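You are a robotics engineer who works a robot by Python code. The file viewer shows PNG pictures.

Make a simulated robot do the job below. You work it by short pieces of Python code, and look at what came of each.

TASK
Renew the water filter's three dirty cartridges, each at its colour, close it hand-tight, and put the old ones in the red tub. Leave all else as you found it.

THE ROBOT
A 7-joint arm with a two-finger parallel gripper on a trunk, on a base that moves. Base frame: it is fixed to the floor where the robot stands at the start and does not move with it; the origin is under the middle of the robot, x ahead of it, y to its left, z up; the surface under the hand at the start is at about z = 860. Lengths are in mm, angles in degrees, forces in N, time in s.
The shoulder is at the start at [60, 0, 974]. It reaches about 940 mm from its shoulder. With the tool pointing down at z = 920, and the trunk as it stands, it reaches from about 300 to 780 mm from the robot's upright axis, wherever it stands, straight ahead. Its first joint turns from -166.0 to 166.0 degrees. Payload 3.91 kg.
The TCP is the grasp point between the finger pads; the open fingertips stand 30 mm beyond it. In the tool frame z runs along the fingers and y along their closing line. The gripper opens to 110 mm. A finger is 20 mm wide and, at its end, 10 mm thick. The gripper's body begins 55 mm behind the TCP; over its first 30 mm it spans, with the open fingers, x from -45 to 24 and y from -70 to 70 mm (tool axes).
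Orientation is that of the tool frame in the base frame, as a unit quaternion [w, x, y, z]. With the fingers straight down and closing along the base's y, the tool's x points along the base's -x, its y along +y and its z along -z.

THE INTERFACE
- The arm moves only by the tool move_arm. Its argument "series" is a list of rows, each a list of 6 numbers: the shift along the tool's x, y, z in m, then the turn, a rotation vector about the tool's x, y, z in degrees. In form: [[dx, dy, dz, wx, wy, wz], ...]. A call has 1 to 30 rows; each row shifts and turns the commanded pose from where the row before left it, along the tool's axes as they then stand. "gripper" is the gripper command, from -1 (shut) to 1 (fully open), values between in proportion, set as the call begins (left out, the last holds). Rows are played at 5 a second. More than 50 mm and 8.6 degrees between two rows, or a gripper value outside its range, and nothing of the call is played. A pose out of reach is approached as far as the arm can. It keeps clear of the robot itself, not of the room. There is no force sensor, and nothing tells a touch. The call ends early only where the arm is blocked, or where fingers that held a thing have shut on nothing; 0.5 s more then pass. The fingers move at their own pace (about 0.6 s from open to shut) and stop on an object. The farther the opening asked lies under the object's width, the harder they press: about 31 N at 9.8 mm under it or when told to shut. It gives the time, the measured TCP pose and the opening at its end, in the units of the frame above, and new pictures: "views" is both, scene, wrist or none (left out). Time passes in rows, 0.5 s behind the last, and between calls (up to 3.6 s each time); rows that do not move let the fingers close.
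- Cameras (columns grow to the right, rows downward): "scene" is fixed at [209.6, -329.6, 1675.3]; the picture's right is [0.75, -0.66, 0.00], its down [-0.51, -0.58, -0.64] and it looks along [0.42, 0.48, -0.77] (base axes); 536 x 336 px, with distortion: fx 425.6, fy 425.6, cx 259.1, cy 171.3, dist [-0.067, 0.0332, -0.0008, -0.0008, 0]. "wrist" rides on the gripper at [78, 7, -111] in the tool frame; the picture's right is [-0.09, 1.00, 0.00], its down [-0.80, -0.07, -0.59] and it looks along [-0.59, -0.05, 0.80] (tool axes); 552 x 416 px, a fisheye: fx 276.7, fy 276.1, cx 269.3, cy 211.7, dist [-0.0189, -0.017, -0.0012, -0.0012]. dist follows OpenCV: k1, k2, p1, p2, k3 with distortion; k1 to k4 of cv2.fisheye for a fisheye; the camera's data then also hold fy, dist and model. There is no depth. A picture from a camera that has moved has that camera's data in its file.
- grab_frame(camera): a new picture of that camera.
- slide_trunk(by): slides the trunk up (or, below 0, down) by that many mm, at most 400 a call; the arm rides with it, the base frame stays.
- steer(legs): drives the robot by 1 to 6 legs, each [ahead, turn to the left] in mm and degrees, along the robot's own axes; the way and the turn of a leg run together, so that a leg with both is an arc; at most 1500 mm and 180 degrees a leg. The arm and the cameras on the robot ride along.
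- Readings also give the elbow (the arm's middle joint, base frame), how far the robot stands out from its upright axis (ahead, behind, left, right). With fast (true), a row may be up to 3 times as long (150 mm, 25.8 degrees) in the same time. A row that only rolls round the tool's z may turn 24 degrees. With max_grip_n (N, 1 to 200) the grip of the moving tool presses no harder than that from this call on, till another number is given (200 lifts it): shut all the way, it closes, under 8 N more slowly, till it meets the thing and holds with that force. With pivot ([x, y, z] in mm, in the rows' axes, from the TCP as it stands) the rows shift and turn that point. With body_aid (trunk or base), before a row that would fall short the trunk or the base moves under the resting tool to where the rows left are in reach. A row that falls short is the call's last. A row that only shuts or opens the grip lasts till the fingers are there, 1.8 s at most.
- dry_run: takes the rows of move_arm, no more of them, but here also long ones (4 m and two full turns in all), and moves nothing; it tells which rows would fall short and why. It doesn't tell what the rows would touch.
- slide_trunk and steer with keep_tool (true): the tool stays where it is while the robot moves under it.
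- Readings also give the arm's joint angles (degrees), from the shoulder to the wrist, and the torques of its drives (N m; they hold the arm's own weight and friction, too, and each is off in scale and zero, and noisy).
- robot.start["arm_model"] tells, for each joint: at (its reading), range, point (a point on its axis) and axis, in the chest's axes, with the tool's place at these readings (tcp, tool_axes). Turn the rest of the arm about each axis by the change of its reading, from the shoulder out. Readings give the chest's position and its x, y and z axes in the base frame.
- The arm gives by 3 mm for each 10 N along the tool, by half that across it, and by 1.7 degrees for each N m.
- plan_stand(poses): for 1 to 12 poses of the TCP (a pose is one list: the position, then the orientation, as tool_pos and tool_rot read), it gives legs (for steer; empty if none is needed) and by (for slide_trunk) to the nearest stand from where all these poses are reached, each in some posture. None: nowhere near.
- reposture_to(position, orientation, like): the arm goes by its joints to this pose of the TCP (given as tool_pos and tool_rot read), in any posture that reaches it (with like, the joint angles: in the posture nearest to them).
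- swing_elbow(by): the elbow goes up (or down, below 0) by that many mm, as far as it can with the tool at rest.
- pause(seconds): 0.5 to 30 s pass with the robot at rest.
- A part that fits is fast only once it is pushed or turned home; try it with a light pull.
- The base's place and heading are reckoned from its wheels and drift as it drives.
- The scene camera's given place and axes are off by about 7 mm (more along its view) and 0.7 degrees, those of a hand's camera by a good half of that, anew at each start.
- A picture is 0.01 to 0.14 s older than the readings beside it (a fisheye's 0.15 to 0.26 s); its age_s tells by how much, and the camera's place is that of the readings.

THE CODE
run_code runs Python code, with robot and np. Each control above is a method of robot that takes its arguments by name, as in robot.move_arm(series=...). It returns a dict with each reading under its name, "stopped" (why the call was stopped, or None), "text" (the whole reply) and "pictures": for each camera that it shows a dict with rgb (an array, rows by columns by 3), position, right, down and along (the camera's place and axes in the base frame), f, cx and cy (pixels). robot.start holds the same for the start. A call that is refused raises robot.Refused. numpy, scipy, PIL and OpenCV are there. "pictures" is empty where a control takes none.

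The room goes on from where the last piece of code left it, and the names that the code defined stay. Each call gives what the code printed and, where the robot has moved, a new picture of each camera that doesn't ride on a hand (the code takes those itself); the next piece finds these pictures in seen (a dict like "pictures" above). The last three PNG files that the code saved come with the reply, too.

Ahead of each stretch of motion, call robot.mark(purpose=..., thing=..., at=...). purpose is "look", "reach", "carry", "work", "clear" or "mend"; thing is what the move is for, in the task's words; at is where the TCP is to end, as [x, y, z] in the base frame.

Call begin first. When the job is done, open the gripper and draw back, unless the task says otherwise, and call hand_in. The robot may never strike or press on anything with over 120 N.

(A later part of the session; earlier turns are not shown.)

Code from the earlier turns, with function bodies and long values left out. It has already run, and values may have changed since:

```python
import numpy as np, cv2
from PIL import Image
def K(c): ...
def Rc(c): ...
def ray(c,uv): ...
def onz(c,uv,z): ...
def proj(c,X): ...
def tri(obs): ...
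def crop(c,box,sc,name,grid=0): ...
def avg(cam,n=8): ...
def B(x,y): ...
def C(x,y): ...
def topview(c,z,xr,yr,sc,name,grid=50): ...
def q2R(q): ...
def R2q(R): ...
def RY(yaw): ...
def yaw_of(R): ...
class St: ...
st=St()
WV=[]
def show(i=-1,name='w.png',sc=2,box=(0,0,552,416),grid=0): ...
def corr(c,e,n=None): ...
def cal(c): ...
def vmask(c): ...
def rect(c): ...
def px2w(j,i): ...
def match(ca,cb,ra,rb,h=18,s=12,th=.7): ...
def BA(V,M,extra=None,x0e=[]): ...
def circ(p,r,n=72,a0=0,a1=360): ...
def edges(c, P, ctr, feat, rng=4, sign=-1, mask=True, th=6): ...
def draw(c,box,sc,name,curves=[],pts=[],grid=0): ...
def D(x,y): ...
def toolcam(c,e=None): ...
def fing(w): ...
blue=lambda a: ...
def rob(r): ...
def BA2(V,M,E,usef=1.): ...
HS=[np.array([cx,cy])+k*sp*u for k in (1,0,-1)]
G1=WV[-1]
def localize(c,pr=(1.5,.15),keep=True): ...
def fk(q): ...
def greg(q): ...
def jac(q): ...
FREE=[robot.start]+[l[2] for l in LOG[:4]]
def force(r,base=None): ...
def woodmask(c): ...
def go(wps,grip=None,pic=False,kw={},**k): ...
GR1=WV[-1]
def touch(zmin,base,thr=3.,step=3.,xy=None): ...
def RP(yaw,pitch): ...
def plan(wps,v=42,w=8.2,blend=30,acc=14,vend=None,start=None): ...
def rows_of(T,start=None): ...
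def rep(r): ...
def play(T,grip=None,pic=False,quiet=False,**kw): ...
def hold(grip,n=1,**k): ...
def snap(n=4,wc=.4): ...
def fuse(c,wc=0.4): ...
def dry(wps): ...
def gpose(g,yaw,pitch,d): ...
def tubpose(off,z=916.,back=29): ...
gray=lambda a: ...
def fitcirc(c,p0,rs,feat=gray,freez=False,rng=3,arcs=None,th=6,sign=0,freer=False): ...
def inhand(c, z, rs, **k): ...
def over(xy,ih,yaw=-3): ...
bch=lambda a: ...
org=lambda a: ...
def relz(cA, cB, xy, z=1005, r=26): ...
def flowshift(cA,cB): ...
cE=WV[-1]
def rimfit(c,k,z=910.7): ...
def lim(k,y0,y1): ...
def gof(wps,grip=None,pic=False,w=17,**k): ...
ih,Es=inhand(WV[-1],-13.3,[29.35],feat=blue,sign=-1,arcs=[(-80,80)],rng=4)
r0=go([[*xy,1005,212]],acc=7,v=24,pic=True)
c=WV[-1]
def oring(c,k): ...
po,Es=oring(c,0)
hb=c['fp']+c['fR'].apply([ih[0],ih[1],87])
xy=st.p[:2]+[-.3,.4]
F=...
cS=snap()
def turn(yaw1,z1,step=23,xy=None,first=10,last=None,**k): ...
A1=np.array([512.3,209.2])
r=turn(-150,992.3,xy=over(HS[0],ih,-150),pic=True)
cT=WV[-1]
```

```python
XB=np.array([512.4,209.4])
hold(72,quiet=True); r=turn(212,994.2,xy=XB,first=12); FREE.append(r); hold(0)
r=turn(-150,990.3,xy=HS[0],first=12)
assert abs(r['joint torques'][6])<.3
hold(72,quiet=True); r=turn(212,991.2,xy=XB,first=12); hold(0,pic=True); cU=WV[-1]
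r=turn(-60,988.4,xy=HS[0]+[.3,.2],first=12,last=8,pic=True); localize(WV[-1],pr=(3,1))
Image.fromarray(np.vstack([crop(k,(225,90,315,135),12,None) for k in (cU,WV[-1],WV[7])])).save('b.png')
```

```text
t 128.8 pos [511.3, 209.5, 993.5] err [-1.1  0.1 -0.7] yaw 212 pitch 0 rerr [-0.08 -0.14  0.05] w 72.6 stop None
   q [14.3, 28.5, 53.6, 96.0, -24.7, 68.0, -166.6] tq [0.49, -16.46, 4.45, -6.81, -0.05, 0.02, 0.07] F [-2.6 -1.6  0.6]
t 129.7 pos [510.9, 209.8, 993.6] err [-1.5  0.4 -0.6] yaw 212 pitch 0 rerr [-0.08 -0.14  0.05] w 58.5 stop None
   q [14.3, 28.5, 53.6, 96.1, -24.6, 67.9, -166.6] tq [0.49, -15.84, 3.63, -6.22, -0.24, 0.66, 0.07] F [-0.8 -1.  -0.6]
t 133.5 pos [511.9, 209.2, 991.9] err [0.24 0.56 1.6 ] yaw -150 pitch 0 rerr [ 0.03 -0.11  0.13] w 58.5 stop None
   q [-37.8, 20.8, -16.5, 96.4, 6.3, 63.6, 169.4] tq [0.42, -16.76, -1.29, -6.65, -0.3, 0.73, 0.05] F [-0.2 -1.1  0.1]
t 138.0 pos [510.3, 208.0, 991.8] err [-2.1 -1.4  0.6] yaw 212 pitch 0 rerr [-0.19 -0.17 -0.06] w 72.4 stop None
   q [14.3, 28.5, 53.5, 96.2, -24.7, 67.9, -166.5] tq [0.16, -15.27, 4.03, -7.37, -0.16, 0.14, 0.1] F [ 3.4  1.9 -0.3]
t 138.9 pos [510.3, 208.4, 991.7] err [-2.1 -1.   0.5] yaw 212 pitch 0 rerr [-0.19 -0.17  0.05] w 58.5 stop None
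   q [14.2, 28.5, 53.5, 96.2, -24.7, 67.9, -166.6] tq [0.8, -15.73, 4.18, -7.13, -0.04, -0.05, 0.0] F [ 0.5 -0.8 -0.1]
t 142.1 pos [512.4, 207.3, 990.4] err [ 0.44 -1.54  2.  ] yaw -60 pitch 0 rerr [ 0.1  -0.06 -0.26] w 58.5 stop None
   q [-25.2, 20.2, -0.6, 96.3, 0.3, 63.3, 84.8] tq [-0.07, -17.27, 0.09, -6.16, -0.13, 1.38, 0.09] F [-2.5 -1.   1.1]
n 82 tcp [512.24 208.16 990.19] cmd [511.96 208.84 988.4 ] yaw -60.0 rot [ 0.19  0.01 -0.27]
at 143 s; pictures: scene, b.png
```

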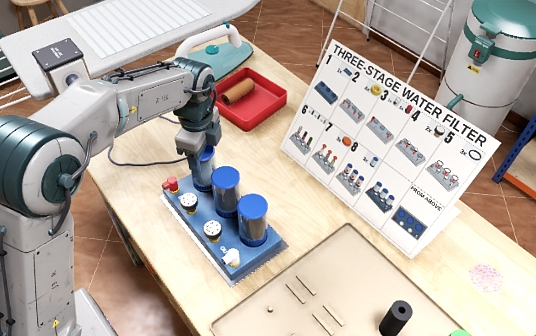

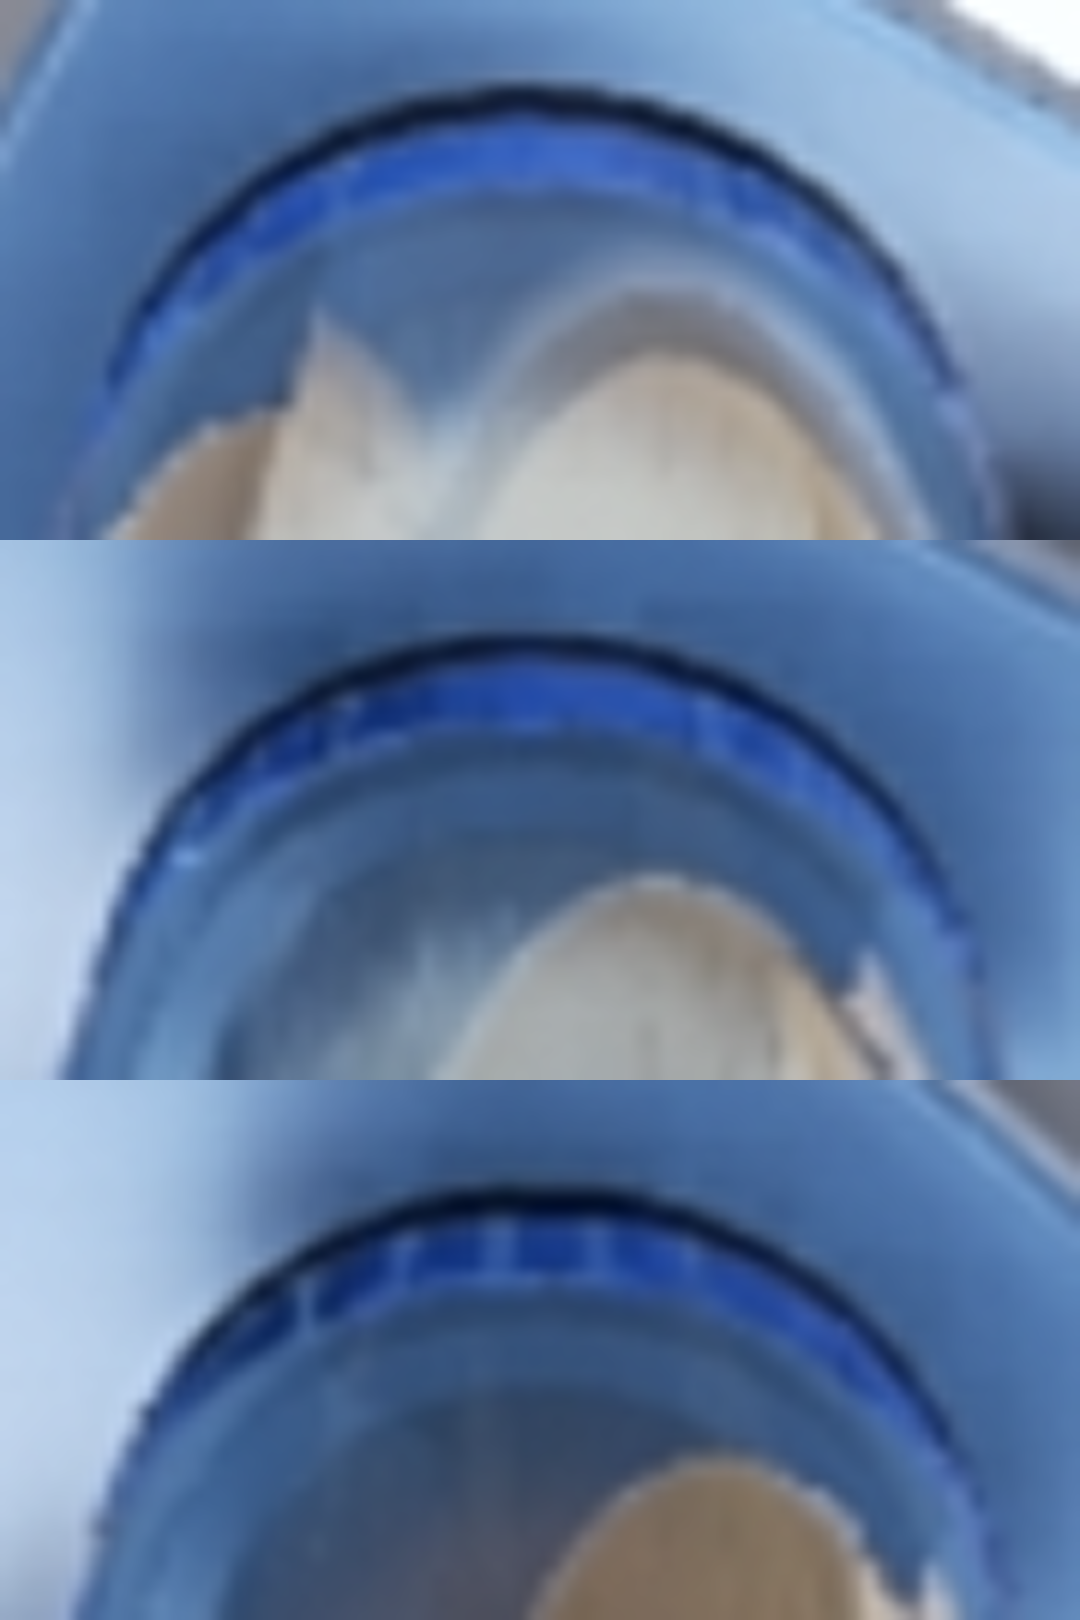

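```python
for y in (-90,-120,-148):
    r=turn(y,st.p[2]-.2,step=12,first=8,max_grip_n=16)
    if r['joint torques'][6]>.3: break
st.last=robot.pause(seconds=.5); print(st.last['joint torques']); snap(); localize(WV[-1],pr=(3,1))
Image.fromarray(np.vstack([crop(k,(225,90,315,135),12,None) for k in (WV[-2],WV[-1],G1)])).save('b.png')
```

```text
t 143.7 pos [511.3, 208.1, 990.1] err [-0.66 -0.74  1.9 ] yaw -90 pitch 0 rerr [-0.08 -0.08 -0.49] w 58.8 stop None
   q [-29.4, 20.2, -6.0, 96.4, 2.3, 63.4, 113.3] tq [-0.44, -16.83, 0.37, -6.59, 0.15, 1.09, 0.11] F [-1.   0.8  0.7]
t 144.8 pos [511.4, 207.5, 988.8] err [-0.56 -1.34  0.8 ] yaw -120 pitch 0 rerr [ 0.06 -0.1  -0.25] w 58.8 stop None
   q [-33.6, 20.4, -11.3, 96.5, 4.3, 63.4, 141.4] tq [0.45, -18.67, -1.0, -6.97, -0.35, 0.35, 0.08] F [-3.6 -2.5  1.4]
t 145.7 pos [510.9, 208.0, 988.5] err [-1.06 -0.84  0.7 ] yaw -148 pitch 0 rerr [-0.11 -0.03  0.05] w 58.8 stop None
   q [-37.6, 20.8, -16.3, 96.5, 6.3, 63.6, 167.5] tq [0.5, -16.84, -0.89, -7.86, -0.11, 0.21, 0.18] F [2.9 0.9 0.8]
[0.62, -16.45, -0.92, -8.05, -0.21, 0.29, 0.11]
n 105 tcp [511.14 208.16 989.61] cmd [511.96 208.84 987.8 ] yaw -148.0 rot [ 0.25 -0.25 -0.08]
at 146 s; pictures: scene, b.png
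```

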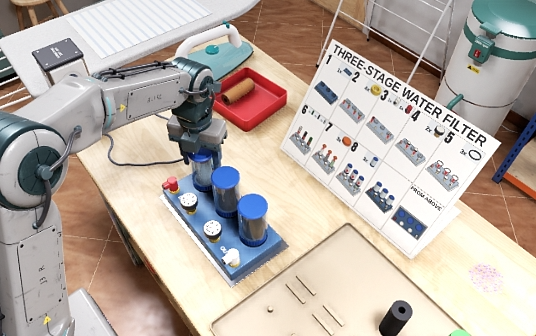

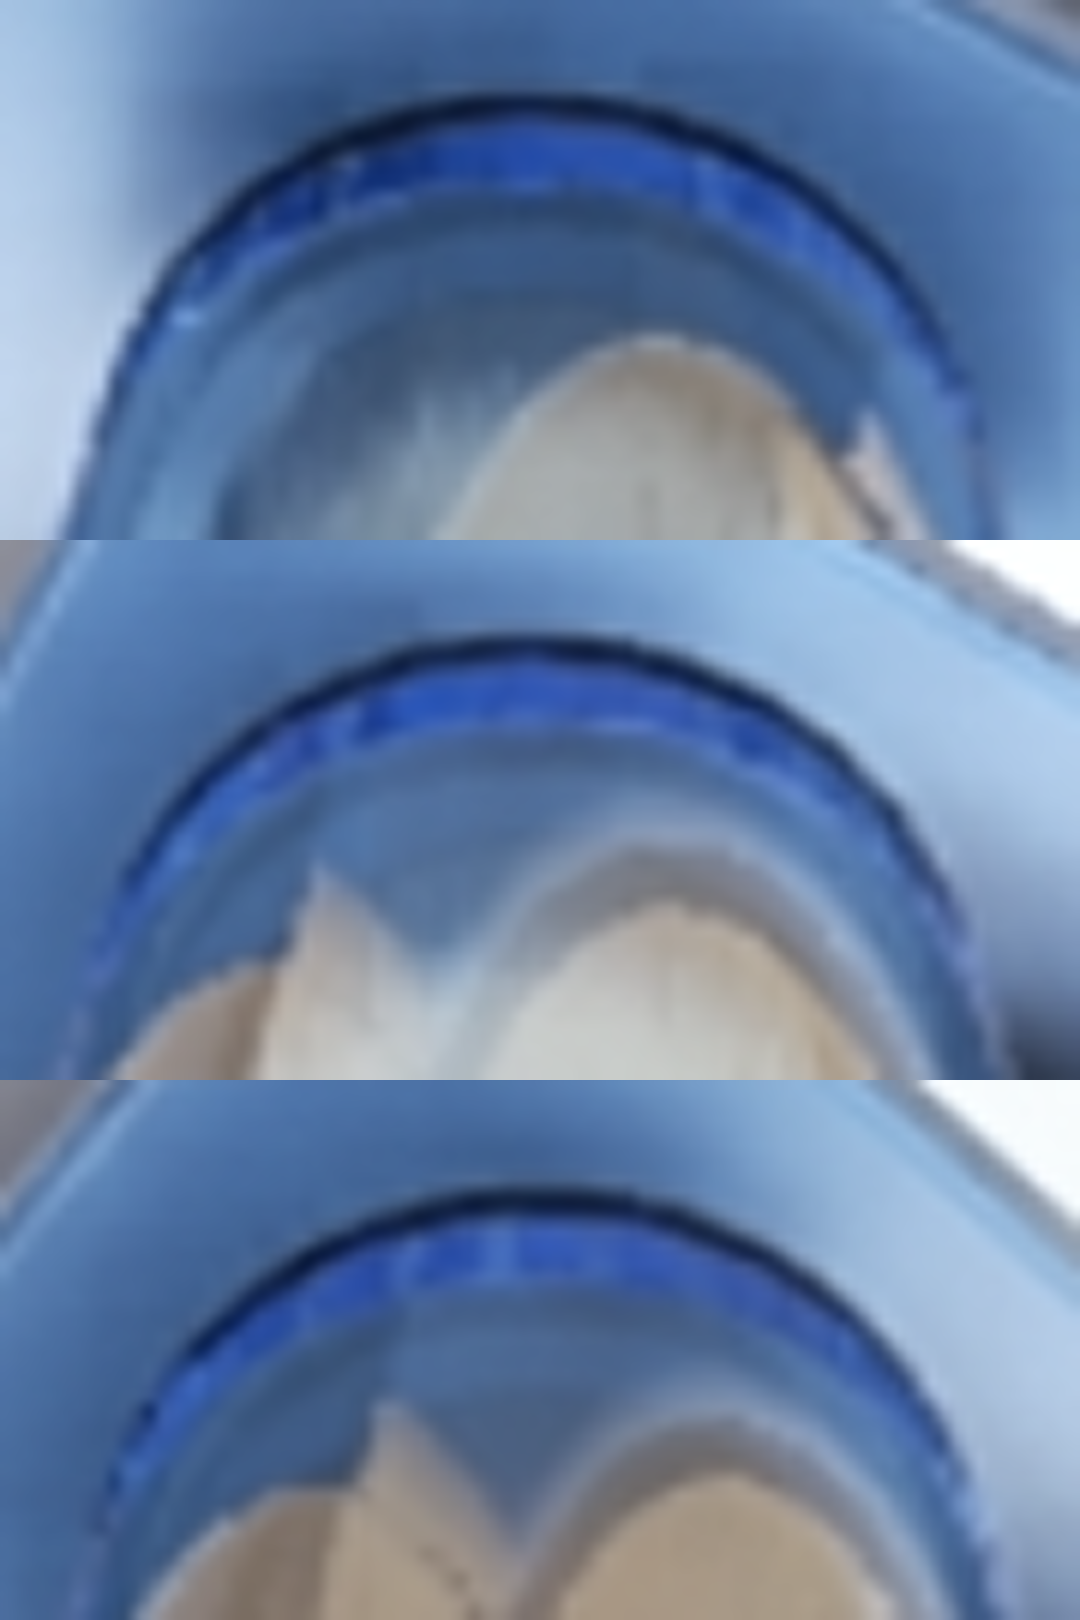

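```python
hold(72,quiet=True); r=turn(-35,988.3,xy=HS[0]+[.6,.4],first=12); hold(0,pic=True); cU=WV[-1]; L=[cU]
for y in (-48,-61,-74):
    r=turn(y,st.p[2]-.08,step=8,first=5,pic=True); L.append(WV[-1]); print('   after',st.last['joint torques'])
    if r['joint torques'][6]>.3: break
Image.fromarray(np.vstack([crop(k,(225,92,315,122),12,None) for k in L])).save('b.png')
```

```text
t 148.4 pos [511.9, 207.8, 988.5] err [-0.36 -1.24  0.2 ] yaw -35 pitch 0 rerr [ 0.11 -0.03  0.09] w 71.8 stop None
   q [-22.1, 20.2, 3.3, 96.5, -1.2, 63.2, 60.7] tq [0.43, -17.82, 0.48, -7.15, -0.16, 0.1, 0.1] F [-1.5 -1.   0.1]
t 149.5 pos [512.0, 209.4, 988.5] err [-0.26  0.36  0.2 ] yaw -35 pitch 0 rerr [ 0.07 -0.14 -0.02] w 58.8 stop None
   q [-22.3, 20.2, 3.3, 96.4, -1.3, 63.2, 61.0] tq [0.92, -17.25, 0.09, -6.01, -0.36, 1.01, 0.0] F [-2.7 -2.8 -0.1]
t 150.7 pos [511.5, 211.4, 989.6] err [-0.76  2.36  1.38] yaw -48 pitch 0 rerr [-0.15 -0.06  0.87] w 58.7 stop None
   q [-24.0, 20.2, 1.1, 96.4, -0.5, 63.3, 72.5] tq [2.37, -18.43, -1.8, -6.85, -0.47, 0.85, 0.55] F [-1.7 -4.8  2. ]
   after [2.68, -18.29, -1.82, -6.86, -0.59, 0.85, 0.52]
at 151 s; pictures: scene, b.png
```

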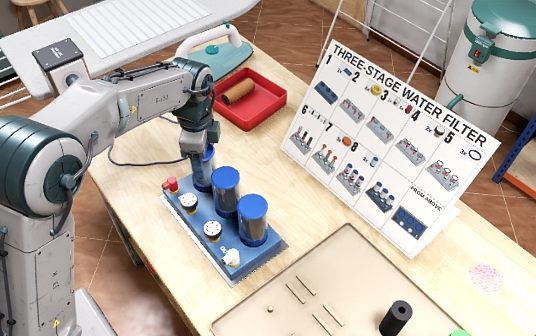

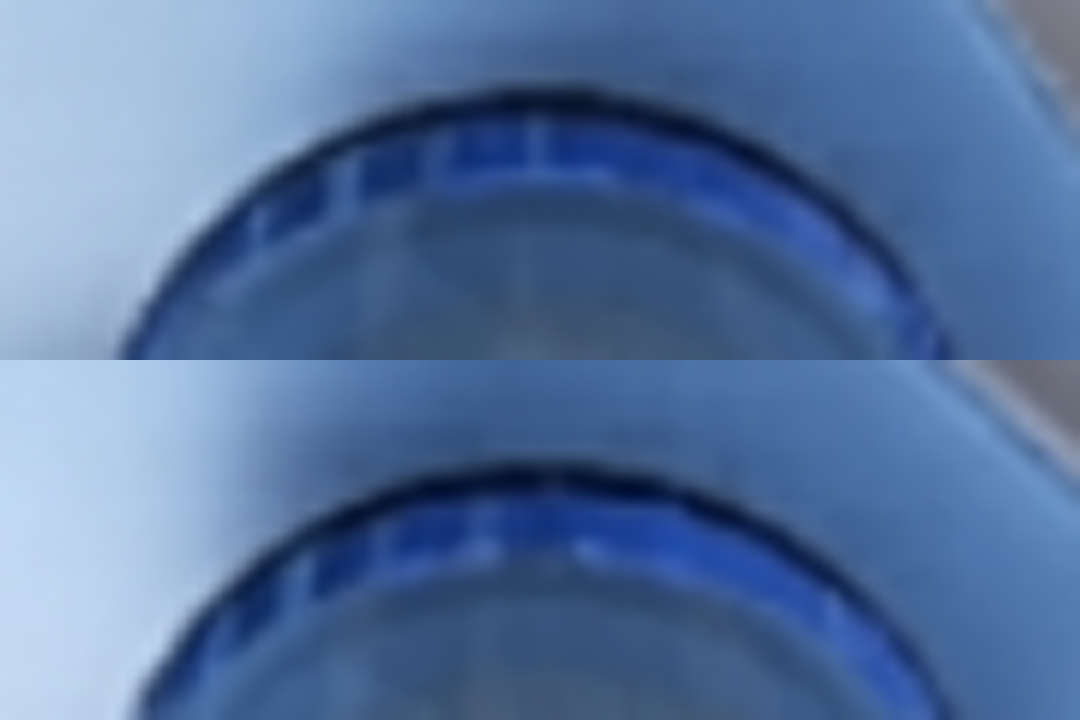

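```python
r=play([[*st.p,y] for y in (-48,-48.5,-51,-54,-56)],max_grip_n=200,pic=True); L.append(WV[-1]); print('   after',st.last['joint torques'])
def unroll(c,k,z0=900,z1=912,a0=90,a1=200,ctr=None):
    ctr=oring(c,k)[0][:2] if ctr is None else ctr
    A,Z=np.meshgrid(np.radians(np.arange(a0,a1,.1)),np.arange(z1,z0,-.15)); P=np.stack([ctr[0]+29.5*np.cos(A),ctr[1]+29.5*np.sin(A),Z],-1)
    uv=proj(cal(c),P.reshape(-1,3)).reshape(*A.shape,2).astype(np.float32)
    return cv2.remap(c['rgb'],uv[...,0],uv[...,1],cv2.INTER_CUBIC)
Image.fromarray(np.vstack([unroll(k,0) for k in L+[WV[7]]])).save('b.png')
```

```text
t 152.4 pos [511.7, 211.4, 989.5] err [-0.56  2.36  1.28] yaw -56 pitch 0 rerr [-0.16 -0.05  1.59] w 58.6 stop None
   q [-25.1, 20.3, -0.1, 96.3, -0.1, 63.3, 79.4] tq [2.69, -18.21, -1.76, -7.71, 0.08, 0.29, 0.91] F [ 1.  -3.1  1.8]
   after [2.08, -18.38, -1.71, -8.0, -0.42, 0.71, 0.84]
fit [512.1  209.18 897.5 ] dr 0.00 n [48] rms 0.11
fit [512.75 209.59 897.5 ] dr 0.00 n [48] rms 0.09
fit [512.05 209.28 897.5 ] dr 0.00 n [48] rms 0.10
fit [511.62 209.5  897.5 ] dr 0.00 n [48] rms 0.10
at 153 s; pictures: scene, b.png
```

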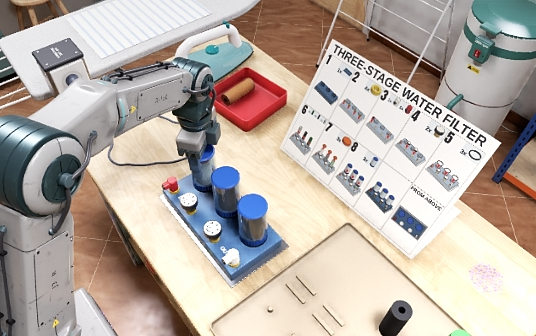

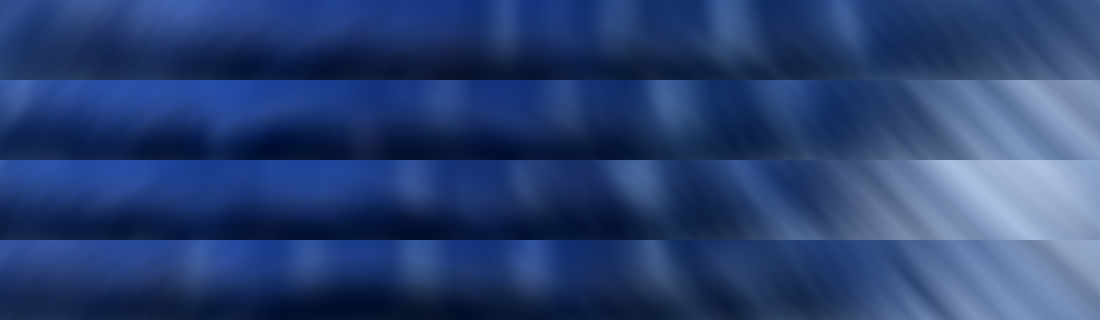

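```python
robot.mark(purpose='clear',thing='first filter housing',at=[*map(float,HS[0]),1055])
hold(74,pic=True); cH1=WV[-1]
robot.mark(purpose='reach',thing='second filter housing',at=[*map(float,HS[1]),988])
r=gof([[*st.p[:2],1068,-62],[*HS[1],1068,-150],[*HS[1],1046,-161]],blend=[22,18],acc=10,vend=9,w=14,v=32,pic=True); FREE.append(r); c=WV[-1]
p,Es=fitcirc(c,[*HS[1],1001],[29.35],blue,sign=-1,rng=4,freez=True,th=12); p,Es=fitcirc(c,[*HS[1],1001],[29.35],blue,sign=-1,rng=4,th=12); print(c['fp'])
draw(c,(200,70,340,220),7,'a.png',[circ(p,29.3)],Es); show(-1,'b.png')
```

```text
t 153.5 pos [510.8, 208.4, 988.8] err [-1.46 -0.64  0.58] yaw -56 pitch 0 rerr [ 0.    0.   -0.31] w 74.4 stop None
   q [-25.2, 20.3, -0.5, 96.2, 0.1, 63.6, 81.0] tq [0.0, -17.51, 0.06, -7.25, -0.08, 0.06, 0.07] F [-0.5 -0.3 -0.2]
t 156.4 pos [505.6, 119.4, 1046.5] err [-0.83 -0.26  0.5 ] yaw -161 pitch 0 rerr [ 0.23  0.04 -0.24] w 74.4 stop None
   q [-29.4, 13.0, -17.2, 97.5, 4.3, 70.0, 172.3] tq [0.62, -14.22, -0.29, -7.97, -0.06, 0.18, 0.04] F [3.1 0.2 0.6]
fit [ 506.21  119.23 1000.7 ] dr 0.00 n [34] rms 0.17
fit [ 506.33  119.28 1001.  ] dr 0.00 n [34] rms 0.18
[ 505.5   119.13 1047.12]
at 157 s; pictures: scene, a.png, b.png
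```

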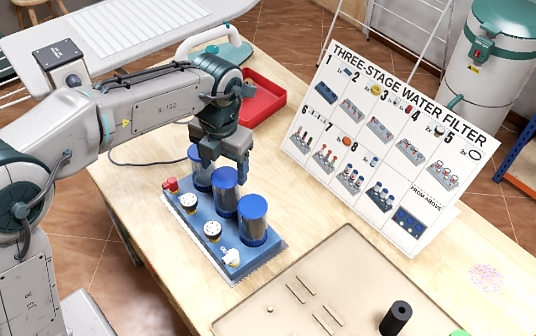

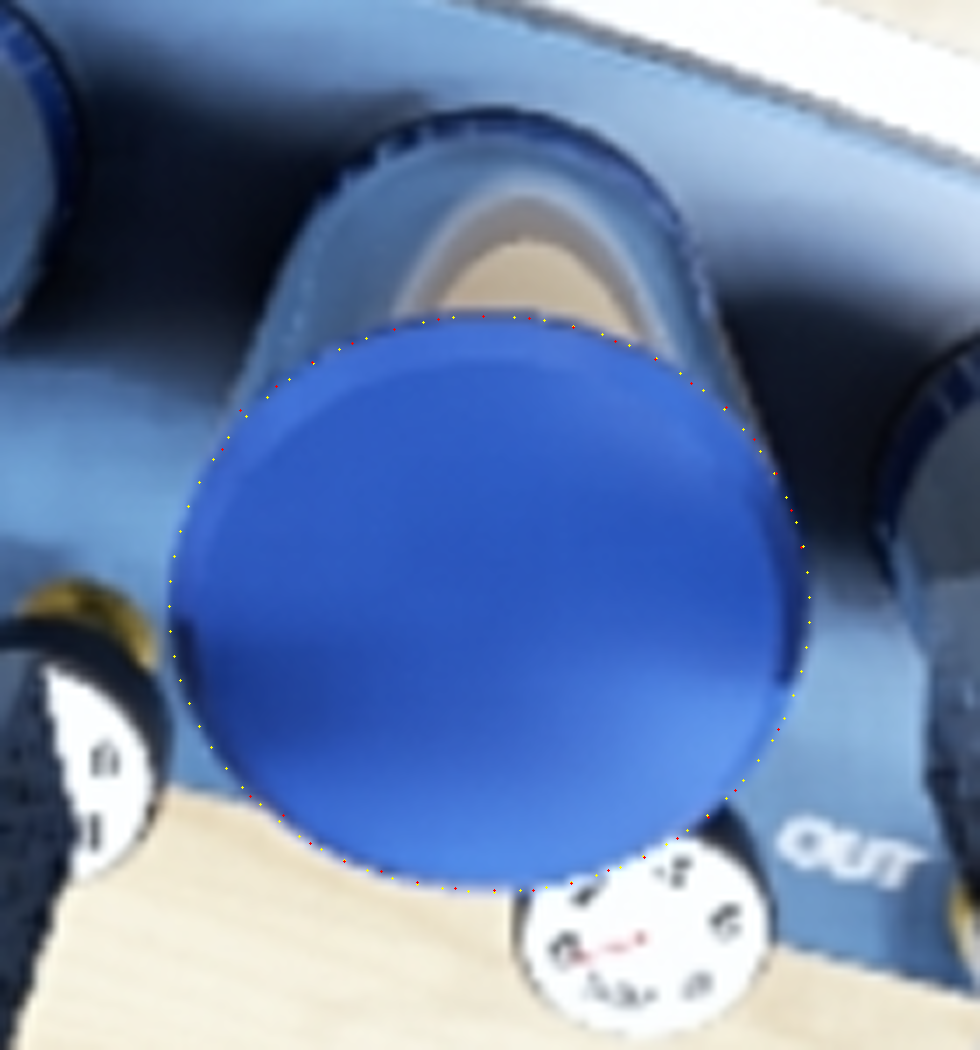

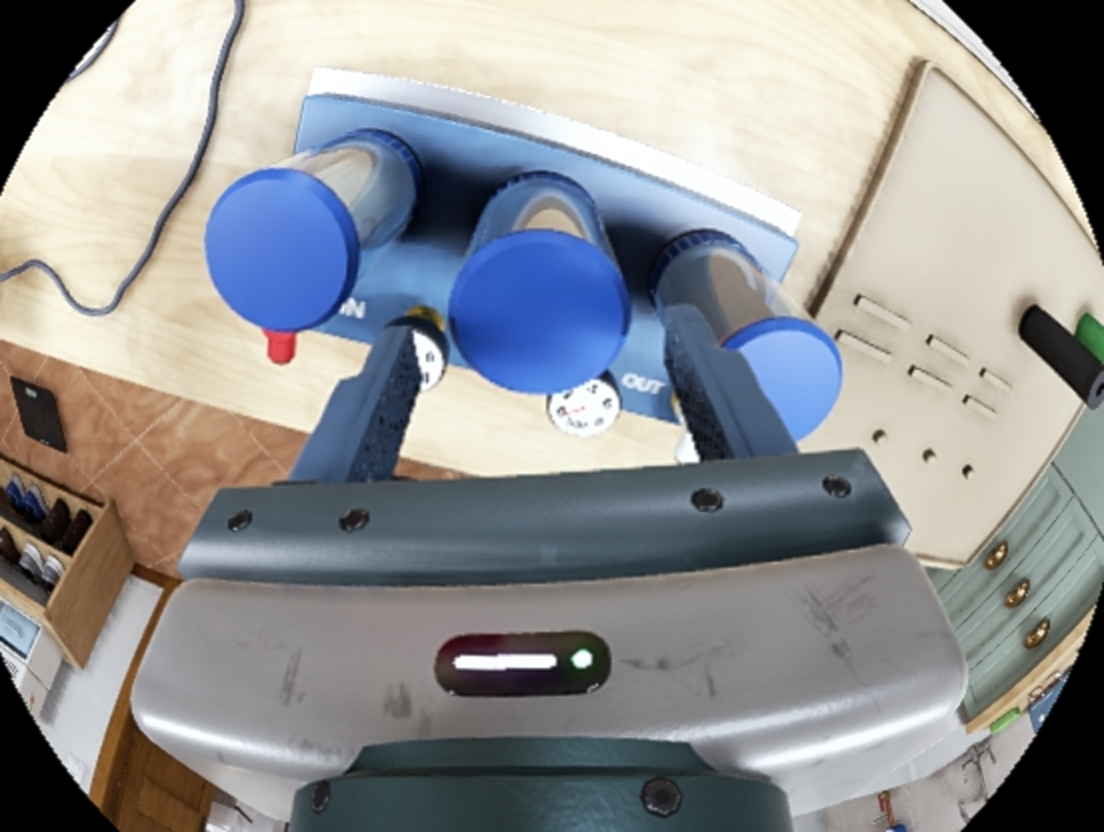

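```python
print('h1 from here'); fitcirc(c,[*HS[0],1001],[29.35],blue,sign=-1,rng=4,freez=True,th=12)
X2=HS[1]+[.6,.1]
go([[*X2,988,-160]],acc=9,v=25,grip=72)
hold(0,pic=True); G2=WV[-1]
ih,_=inhand(G2,-13.3,[29.35],feat=blue,sign=-1,arcs=[(-80,80)],rng=4)
robot.mark(purpose='work',thing='second filter housing (unscrew)',at=[*map(float,X2),997])
for y in (-158.8,-157.3): play([[*X2,988,y]])
r=turn(206,991.3,first=10)
```

```text
h1 from here
fit [510.77 209.12 999.81] dr 0.00 n [38] rms 0.16
t 158.2 pos [505.3, 120.0, 988.8] err [-1.73  0.24  0.8 ] yaw -160 pitch 0 rerr [ 0.21  0.15 -0.08] w 71.0 stop None
   q [-28.9, 16.0, -16.7, 103.5, 5.3, 61.4, 170.4] tq [0.12, -15.75, -0.4, -7.19, -0.08, 0.02, 0.09] F [-1.1 -0.   0. ]
t 159.4 pos [507.2, 119.3, 988.5] err [ 0.17 -0.46  0.5 ] yaw -160 pitch 0 rerr [ 0.09  0.13 -0.08] w 58.3 stop None
   q [-29.0, 16.0, -16.7, 103.5, 5.2, 61.3, 170.4] tq [-0.74, -16.69, 0.79, -7.17, 0.36, 0.06, 0.0] F [-3.8  1.4  0.9]
fit [  0.16   0.02 -13.3 ] dr 0.00 n [46] rms 0.24
t 159.9 pos [507.2, 119.3, 988.5] err [ 0.17 -0.46  0.5 ] yaw -159 pitch 0 rerr [ 0.09  0.13 -0.92] w 58.3 stop None
   q [-28.9, 16.0, -16.7, 103.5, 5.2, 61.3, 170.1] tq [-0.11, -15.48, 0.04, -6.6, -0.47, 0.33, -0.27] F [-2.3 -0.4 -0.4]
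t 160.6 pos [507.2, 119.3, 988.5] err [ 0.17 -0.46  0.5 ] yaw -157 pitch 0 rerr [ 0.09  0.13 -0.55] w 58.3 stop None
   q [-28.6, 15.9, -16.4, 103.6, 5.1, 61.3, 168.2] tq [0.18, -16.82, -0.55, -6.79, -0.67, 0.08, 0.01] F [-5.1 -1.3  0.9]
t 164.5 pos [507.0, 119.4, 991.6] err [-0.03 -0.36  0.3 ] yaw 206 pitch 0 rerr [-0.   -0.    0.02] w 58.3 stop None
   q [28.1, 22.7, 54.5, 103.3, -20.4, 64.6, -172.6] tq [1.06, -14.25, 3.8, -7.54, -0.1, 0.55, -0.02] F [-0.2 -1.4  2.9]
at 165 s; pictures: scene
```

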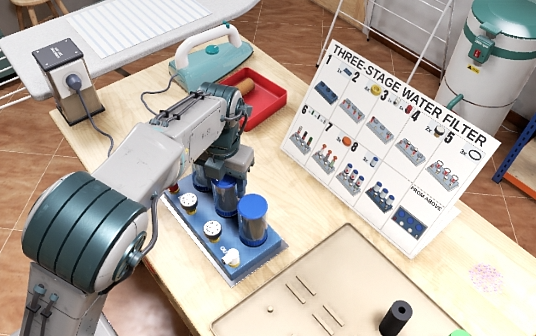

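```python
hold(72,quiet=True); r=turn(-160,991,first=12); hold(0,quiet=True)
r=turn(205.5,994.3,first=12)
hold(72,quiet=True); r=turn(-160,994,first=12); hold(0,quiet=True)
r=turn(205.5,1000,first=12)
```

```text
t 169.2 pos [506.5, 117.6, 992.3] err [-0.53 -2.16  1.3 ] yaw -160 pitch 0 rerr [-0.32 -0.17 -0.19] w 72.5 stop None
   q [-22.8, 15.1, -9.3, 103.4, 2.6, 61.6, 172.9] tq [0.14, -15.5, -0.35, -7.08, -0.22, 0.02, 0.07] F [-0.9 -0.4 -0.5]
t 173.9 pos [505.2, 118.9, 994.5] err [-1.83 -0.86  0.2 ] yaw 206 pitch 0 rerr [ 0.05 -0.22  0.04] w 58.2 stop None
   q [27.6, 21.8, 53.6, 103.3, -19.5, 64.6, -173.0] tq [0.3, -13.13, 3.47, -7.59, 0.03, -0.13, 0.02] F [ 2.5  0.7 -0.2]
t 178.4 pos [506.9, 119.7, 995.5] err [-0.13 -0.06  1.5 ] yaw -160 pitch 0 rerr [ 0.23  0.04 -0.55] w 72.4 stop None
   q [-22.6, 15.2, -9.2, 103.0, 2.9, 62.1, 172.9] tq [-0.08, -14.97, -0.1, -7.68, -0.09, 0.16, 0.07] F [2.3 1.  0.2]
t 183.2 pos [507.0, 118.5, 1001.9] err [-0.03 -1.26  1.9 ] yaw 206 pitch 0 rerr [ 0.11  0.03 -0.21] w 57.6 stop None
   q [28.3, 22.0, 54.5, 102.5, -19.5, 65.6, -173.0] tq [0.26, -13.88, 3.12, -7.54, -0.14, 0.11, 0.08] F [1.2 0.1 0.7]
at 183 s; pictures: scene
```

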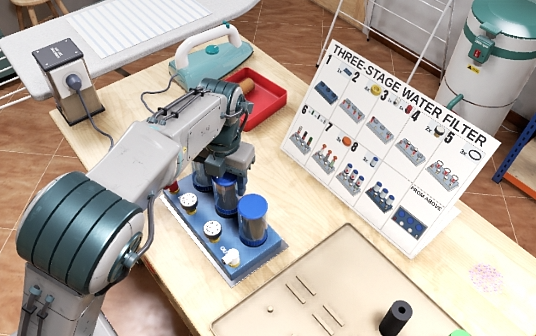

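```python
PH2=np.array([635.,65.])
robot.mark(purpose='carry',thing='second filter housing',at=[635,65,947])
r=go([[*X2,1012,204]],acc=5); assert abs(r['tool_pos'][2]-1012)<3
r0=go([[*X2,1135,175],[*PH2,1135,140],[*PH2,951,100]],blend=[22,45],acc=10,vend=7)
r,F=touch(941,r0,thr=3,step=3)
snap();show(-1,'a.png')
```

```text
t 184.1 pos [508.3, 118.8, 1013.5] err [ 1.27 -0.96  1.5 ] yaw 204 pitch 0 rerr [-0.02  0.11 -0.23] w 57.6 stop None
   q [32.7, 23.8, 61.4, 101.1, -22.3, 68.5, -168.7] tq [0.51, -13.08, 4.2, -7.72, -0.2, 0.14, 0.08] F [2.4 0.6 1. ]
t 188.0 pos [633.6, 63.3, 952.3] err [-1.4 -1.7  1.3] yaw 100 pitch 0 rerr [ 0.06  0.25 -0.34] w 57.6 stop None
   q [14.2, 37.4, 32.4, 80.6, -20.4, 68.1, -79.2] tq [0.1, -20.87, 3.54, -7.27, -0.23, 0.01, 0.07] F [ 1.6  0.5 -0.5]
t 188.7 pos [632.4, 62.5, 949.7] err [-2.6 -2.5  1.7] yaw 100 pitch 0 rerr [ 0.06  0.25 -0.18] w 57.6 stop None
   q [14.2, 37.6, 32.3, 80.9, -20.5, 67.7, -79.2] tq [0.67, -22.22, 3.62, -7.49, -0.16, 0.04, 0.09] F [-1.2 -0.7  1.2]
   F [-2.76 -1.19  1.74  0.3  -0.51 -0.02]
t 189.1 pos [634.0, 63.4, 947.0] err [-1.  -1.6  2. ] yaw 100 pitch 0 rerr [ 0.06  0.25 -0.18] w 57.6 stop None
   q [14.2, 37.7, 32.3, 80.9, -20.6, 67.6, -79.2] tq [-0.36, -19.76, 2.97, -6.57, -0.29, -0.15, 0.09] F [ 1.9  1.  -3.2]
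   F [ 0.37  0.49 -2.67 -0.14 -0.1  -0.02]
t 189.6 pos [633.5, 63.5, 946.8] err [-1.5 -1.5  4.8] yaw 100 pitch 0 rerr [ 0.09 -0.07 -0.18] w 57.6 stop None
   q [14.2, 37.6, 32.2, 81.2, -20.7, 67.1, -79.0] tq [0.34, -17.12, 2.97, -4.72, -0.06, -0.27, 0.03] F [-0.6 -0.  -8.3]
   F [-2.2  -0.53 -7.8   0.41 -0.63  0.04]
at 190 s; pictures: scene, a.png
```

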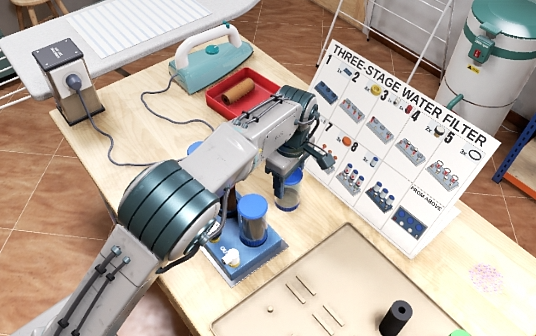

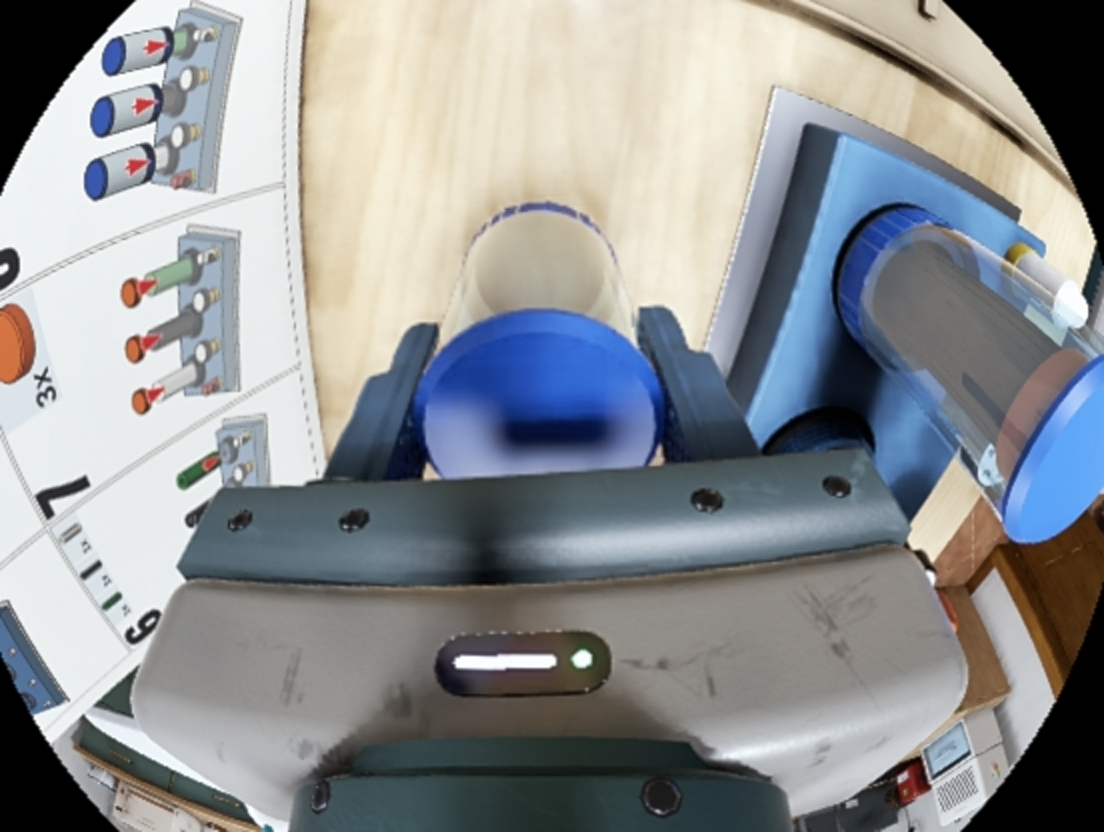

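```python
print(st.last['chest position'],st.last['robot x, y, heading'])
st.p=st.p+[-.3,-1,1.5]   # my record of the aim follows the readings
robot.mark(purpose='clear',thing='second filter housing',at=[635,64,1040])
play([[*st.p[:2],946.5,100]],grip=74)
robot.mark(purpose='reach',thing='orange cap of the second cartridge',at=[*map(float,X2),1016])
r=go([[*st.p[:2],1066,85],[*X2,1066,8],[*X2,1045,-3]],blend=[35,16],vend=9,pic=True); FREE.append(r); c=WV[-1]
p,Es=fitcirc(c,[*HS[1],996.3],[21],org,arcs=[(-95,95)],sign=-1,rng=5,freez=True); p,Es=fitcirc(c,[*HS[1],996.3],[21],org,arcs=[(-95,95)],sign=-1,rng=5); rim=rimfit(c,1); print(c['fp'])
draw(c,(210,70,330,210),8,'b.png',[circ(p,21),circ(rim,24.8)],Es); show(-1,'a.png')
```

```text
[-0.1, 1.1, 974.2] [-3.3, 0.5, 0.0]
t 190.4 pos [633.0, 63.5, 945.5] err [-1.7 -0.5 -1. ] yaw 100 pitch 0 rerr [ 0.09 -0.07 -0.18] w 73.9 stop None
   q [14.2, 37.5, 32.2, 81.3, -20.7, 67.0, -79.0] tq [0.17, -21.15, 3.5, -7.25, -0.17, 0.13, 0.05] F [1.  0.2 0.1]
t 194.3 pos [505.4, 120.4, 1044.9] err [-1.63  0.64 -0.1 ] yaw -3 pitch 0 rerr [-0.12 -0.34 -0.09] w 73.9 stop None
   q [1.3, 13.3, 19.6, 97.7, -4.9, 69.7, 22.8] tq [0.48, -13.93, 1.15, -7.85, -0.19, 0.22, 0.01] F [2.7 0.4 0.3]
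fit [507.27 119.4  994.59] dr 0.00 n [48] rms 0.16
fit [506.2  119.47 996.3 ] dr 0.00 n [48] rms 0.17
fit [506.99 119.43 910.7 ] dr 0.00 n [48] rms 0.19
[ 506.05  120.07 1045.15]
at 195 s; pictures: scene, b.png, a.png
```

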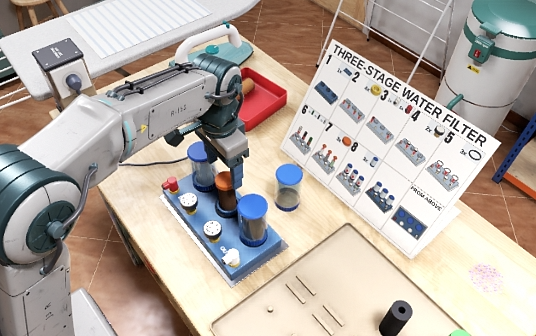

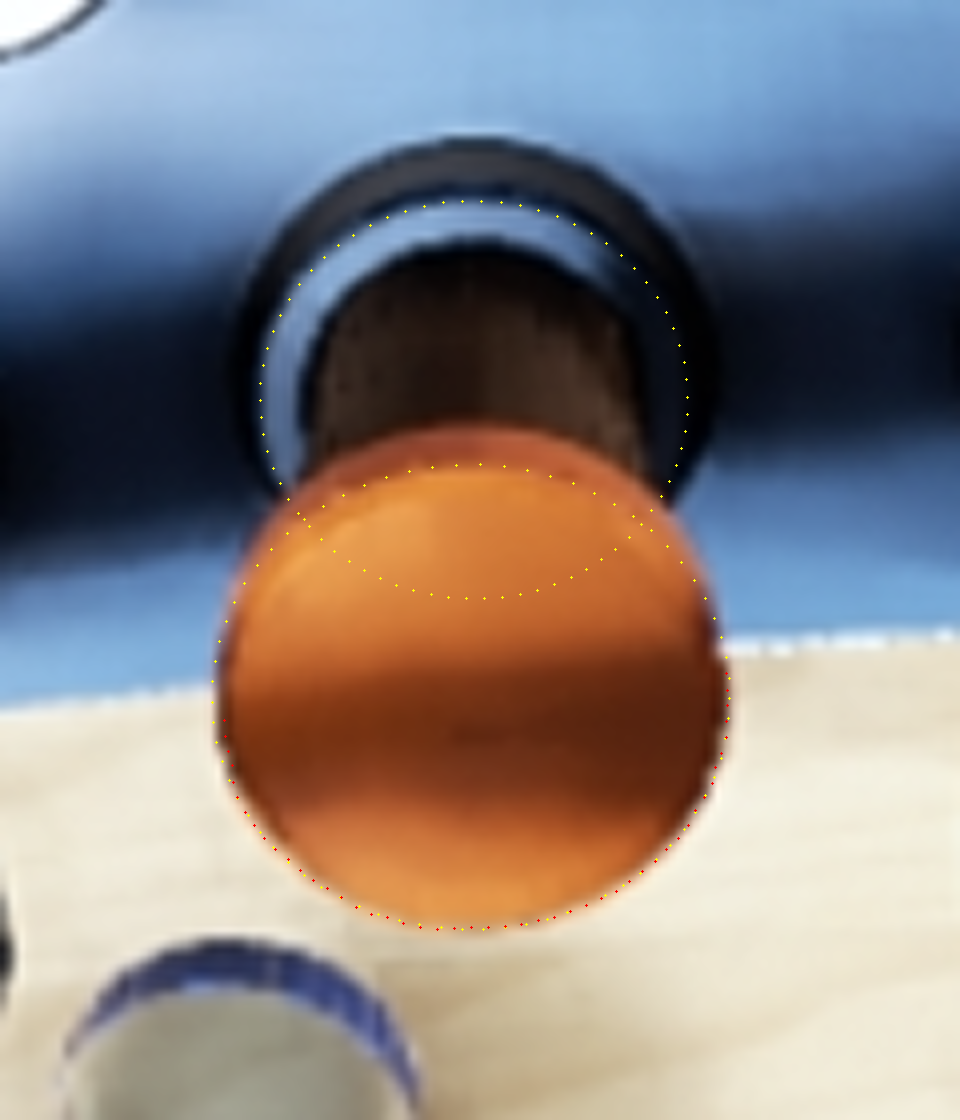

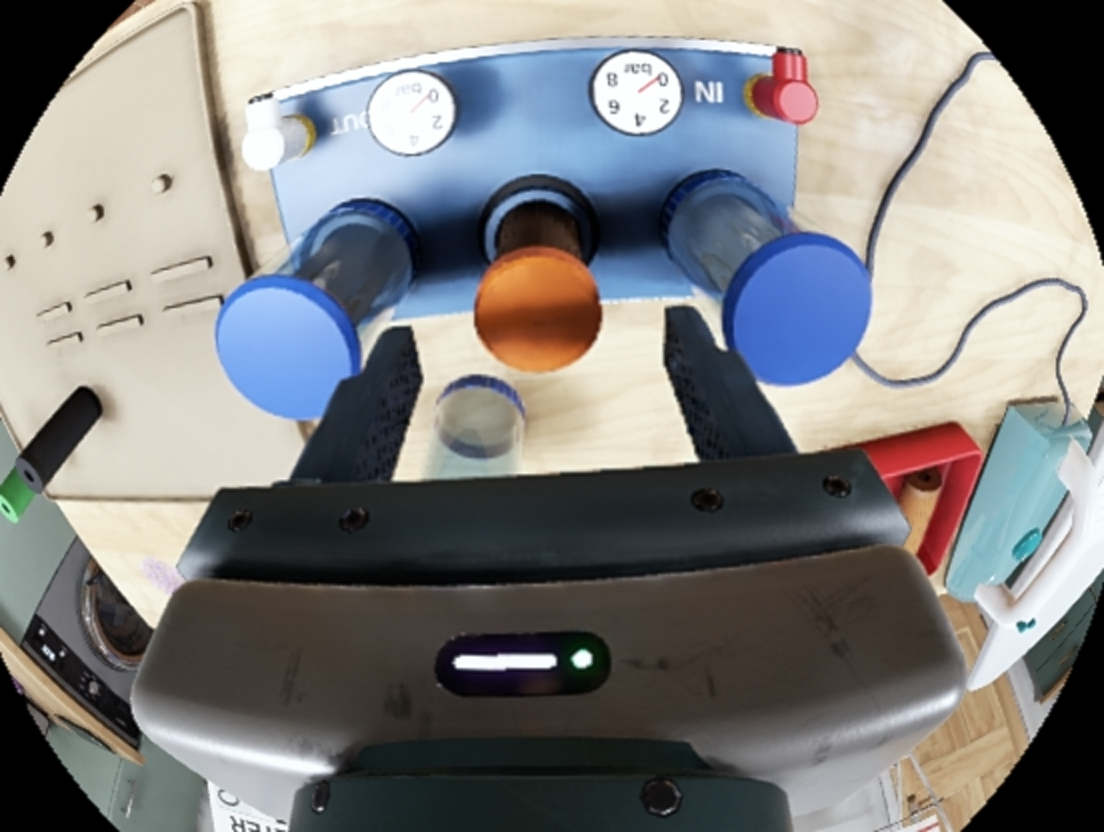

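```python
XC2=st.p[:2]+[.6,-.6]
go([[*XC2,1017,-3]],grip=58,acc=8)
r0=hold(0,pic=True); CAPG2=WV[-1]
PC2=np.array([362.,120.])
robot.mark(purpose='carry',thing='orange cap',at=[362,120,891])
r=play([[*XC2,1017.8,-3],[*XC2,1018.5,-3]],pic=True); print('pull',force(r,r0),flowshift(CAPG2,WV[-1]))
r0=go([[*XC2,1050,-3],[*PC2,1040,-3],[*PC2,894.5,-3]],blend=[16,65],acc=8,vend=7)
r,F=touch(886,r0,thr=2.5,step=2.5)
snap();show(-1,'a.png')
Sx=avg('scene',4);crop(Sx,(160,40,310,240),6,'b.png',10)
```

```text
t 195.8 pos [507.9, 119.6, 1017.7] err [0.27 0.44 0.7 ] yaw -3 pitch 0 rerr [ 0.    0.11 -0.09] w 57.7 stop None
   q [1.1, 14.7, 19.4, 100.7, -5.2, 65.6, 23.0] tq [0.4, -14.96, 1.21, -7.61, -0.11, 0.12, 0.04] F [ 0.3 -0.2  0.4]
t 196.8 pos [508.1, 119.3, 1018.2] err [0.47 0.14 1.2 ] yaw -3 pitch 0 rerr [ 0.    0.11 -0.09] w 41.8 stop None
   q [1.1, 14.7, 19.3, 100.6, -5.3, 65.7, 22.9] tq [0.17, -14.57, 1.35, -7.55, -0.09, 0.06, 0.04] F [ 1.   0.5 -0.3]
t 197.5 pos [507.0, 120.8, 1018.0] err [-0.63  1.64 -0.5 ] yaw -3 pitch 0 rerr [ 0.    0.11 -0.09] w 41.8 stop None
   q [1.1, 14.7, 19.3, 100.4, -5.2, 65.9, 22.9] tq [0.12, -15.37, 1.37, -7.85, -0.11, 0.23, 0.06] F [0.2 0.4 1.4]
pull [-0.81 -0.13  1.65 -0.06 -0.02 -0.02] [0.34 0.12 1.16]
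t 200.7 pos [360.0, 121.7, 894.2] err [-2.   1.7 -0.3] yaw -3 pitch 0 rerr [ 0.    0.11 -0.09] w 41.8 stop None
   q [-1.4, 6.2, 21.5, 135.6, -3.5, 38.8, 28.7] tq [-0.17, -10.37, 0.79, -5.6, -0.16, 0.09, 0.08] F [-1.   0.6  0.5]
t 201.2 pos [359.9, 120.7, 891.0] err [-2.1  0.7 -1. ] yaw -3 pitch 0 rerr [ 0.    0.11 -0.21] w 41.8 stop None
   q [-1.5, 6.5, 21.5, 135.7, -3.7, 38.4, 29.0] tq [0.13, -9.86, 0.72, -5.71, -0.16, 0.09, 0.04] F [ 0.7  0.5 -0.6]
   F [ 1.75 -0.06 -1.09  0.06  0.38  0.04]
t 201.7 pos [361.3, 120.9, 891.1] err [-0.7  0.9  1.6] yaw -3 pitch 0 rerr [ 0.12  0.11 -0.09] w 41.8 stop None
   q [-1.6, 6.7, 21.4, 135.7, -3.9, 38.2, 29.1] tq [0.75, -9.01, 0.43, -5.56, -0.28, -0.02, 0.01] F [ 2.7 -0.3 -3.3]
   F [ 3.74 -0.84 -3.77  0.13  0.62  0.07]
at 202 s; pictures: scene, a.png, b.png
```

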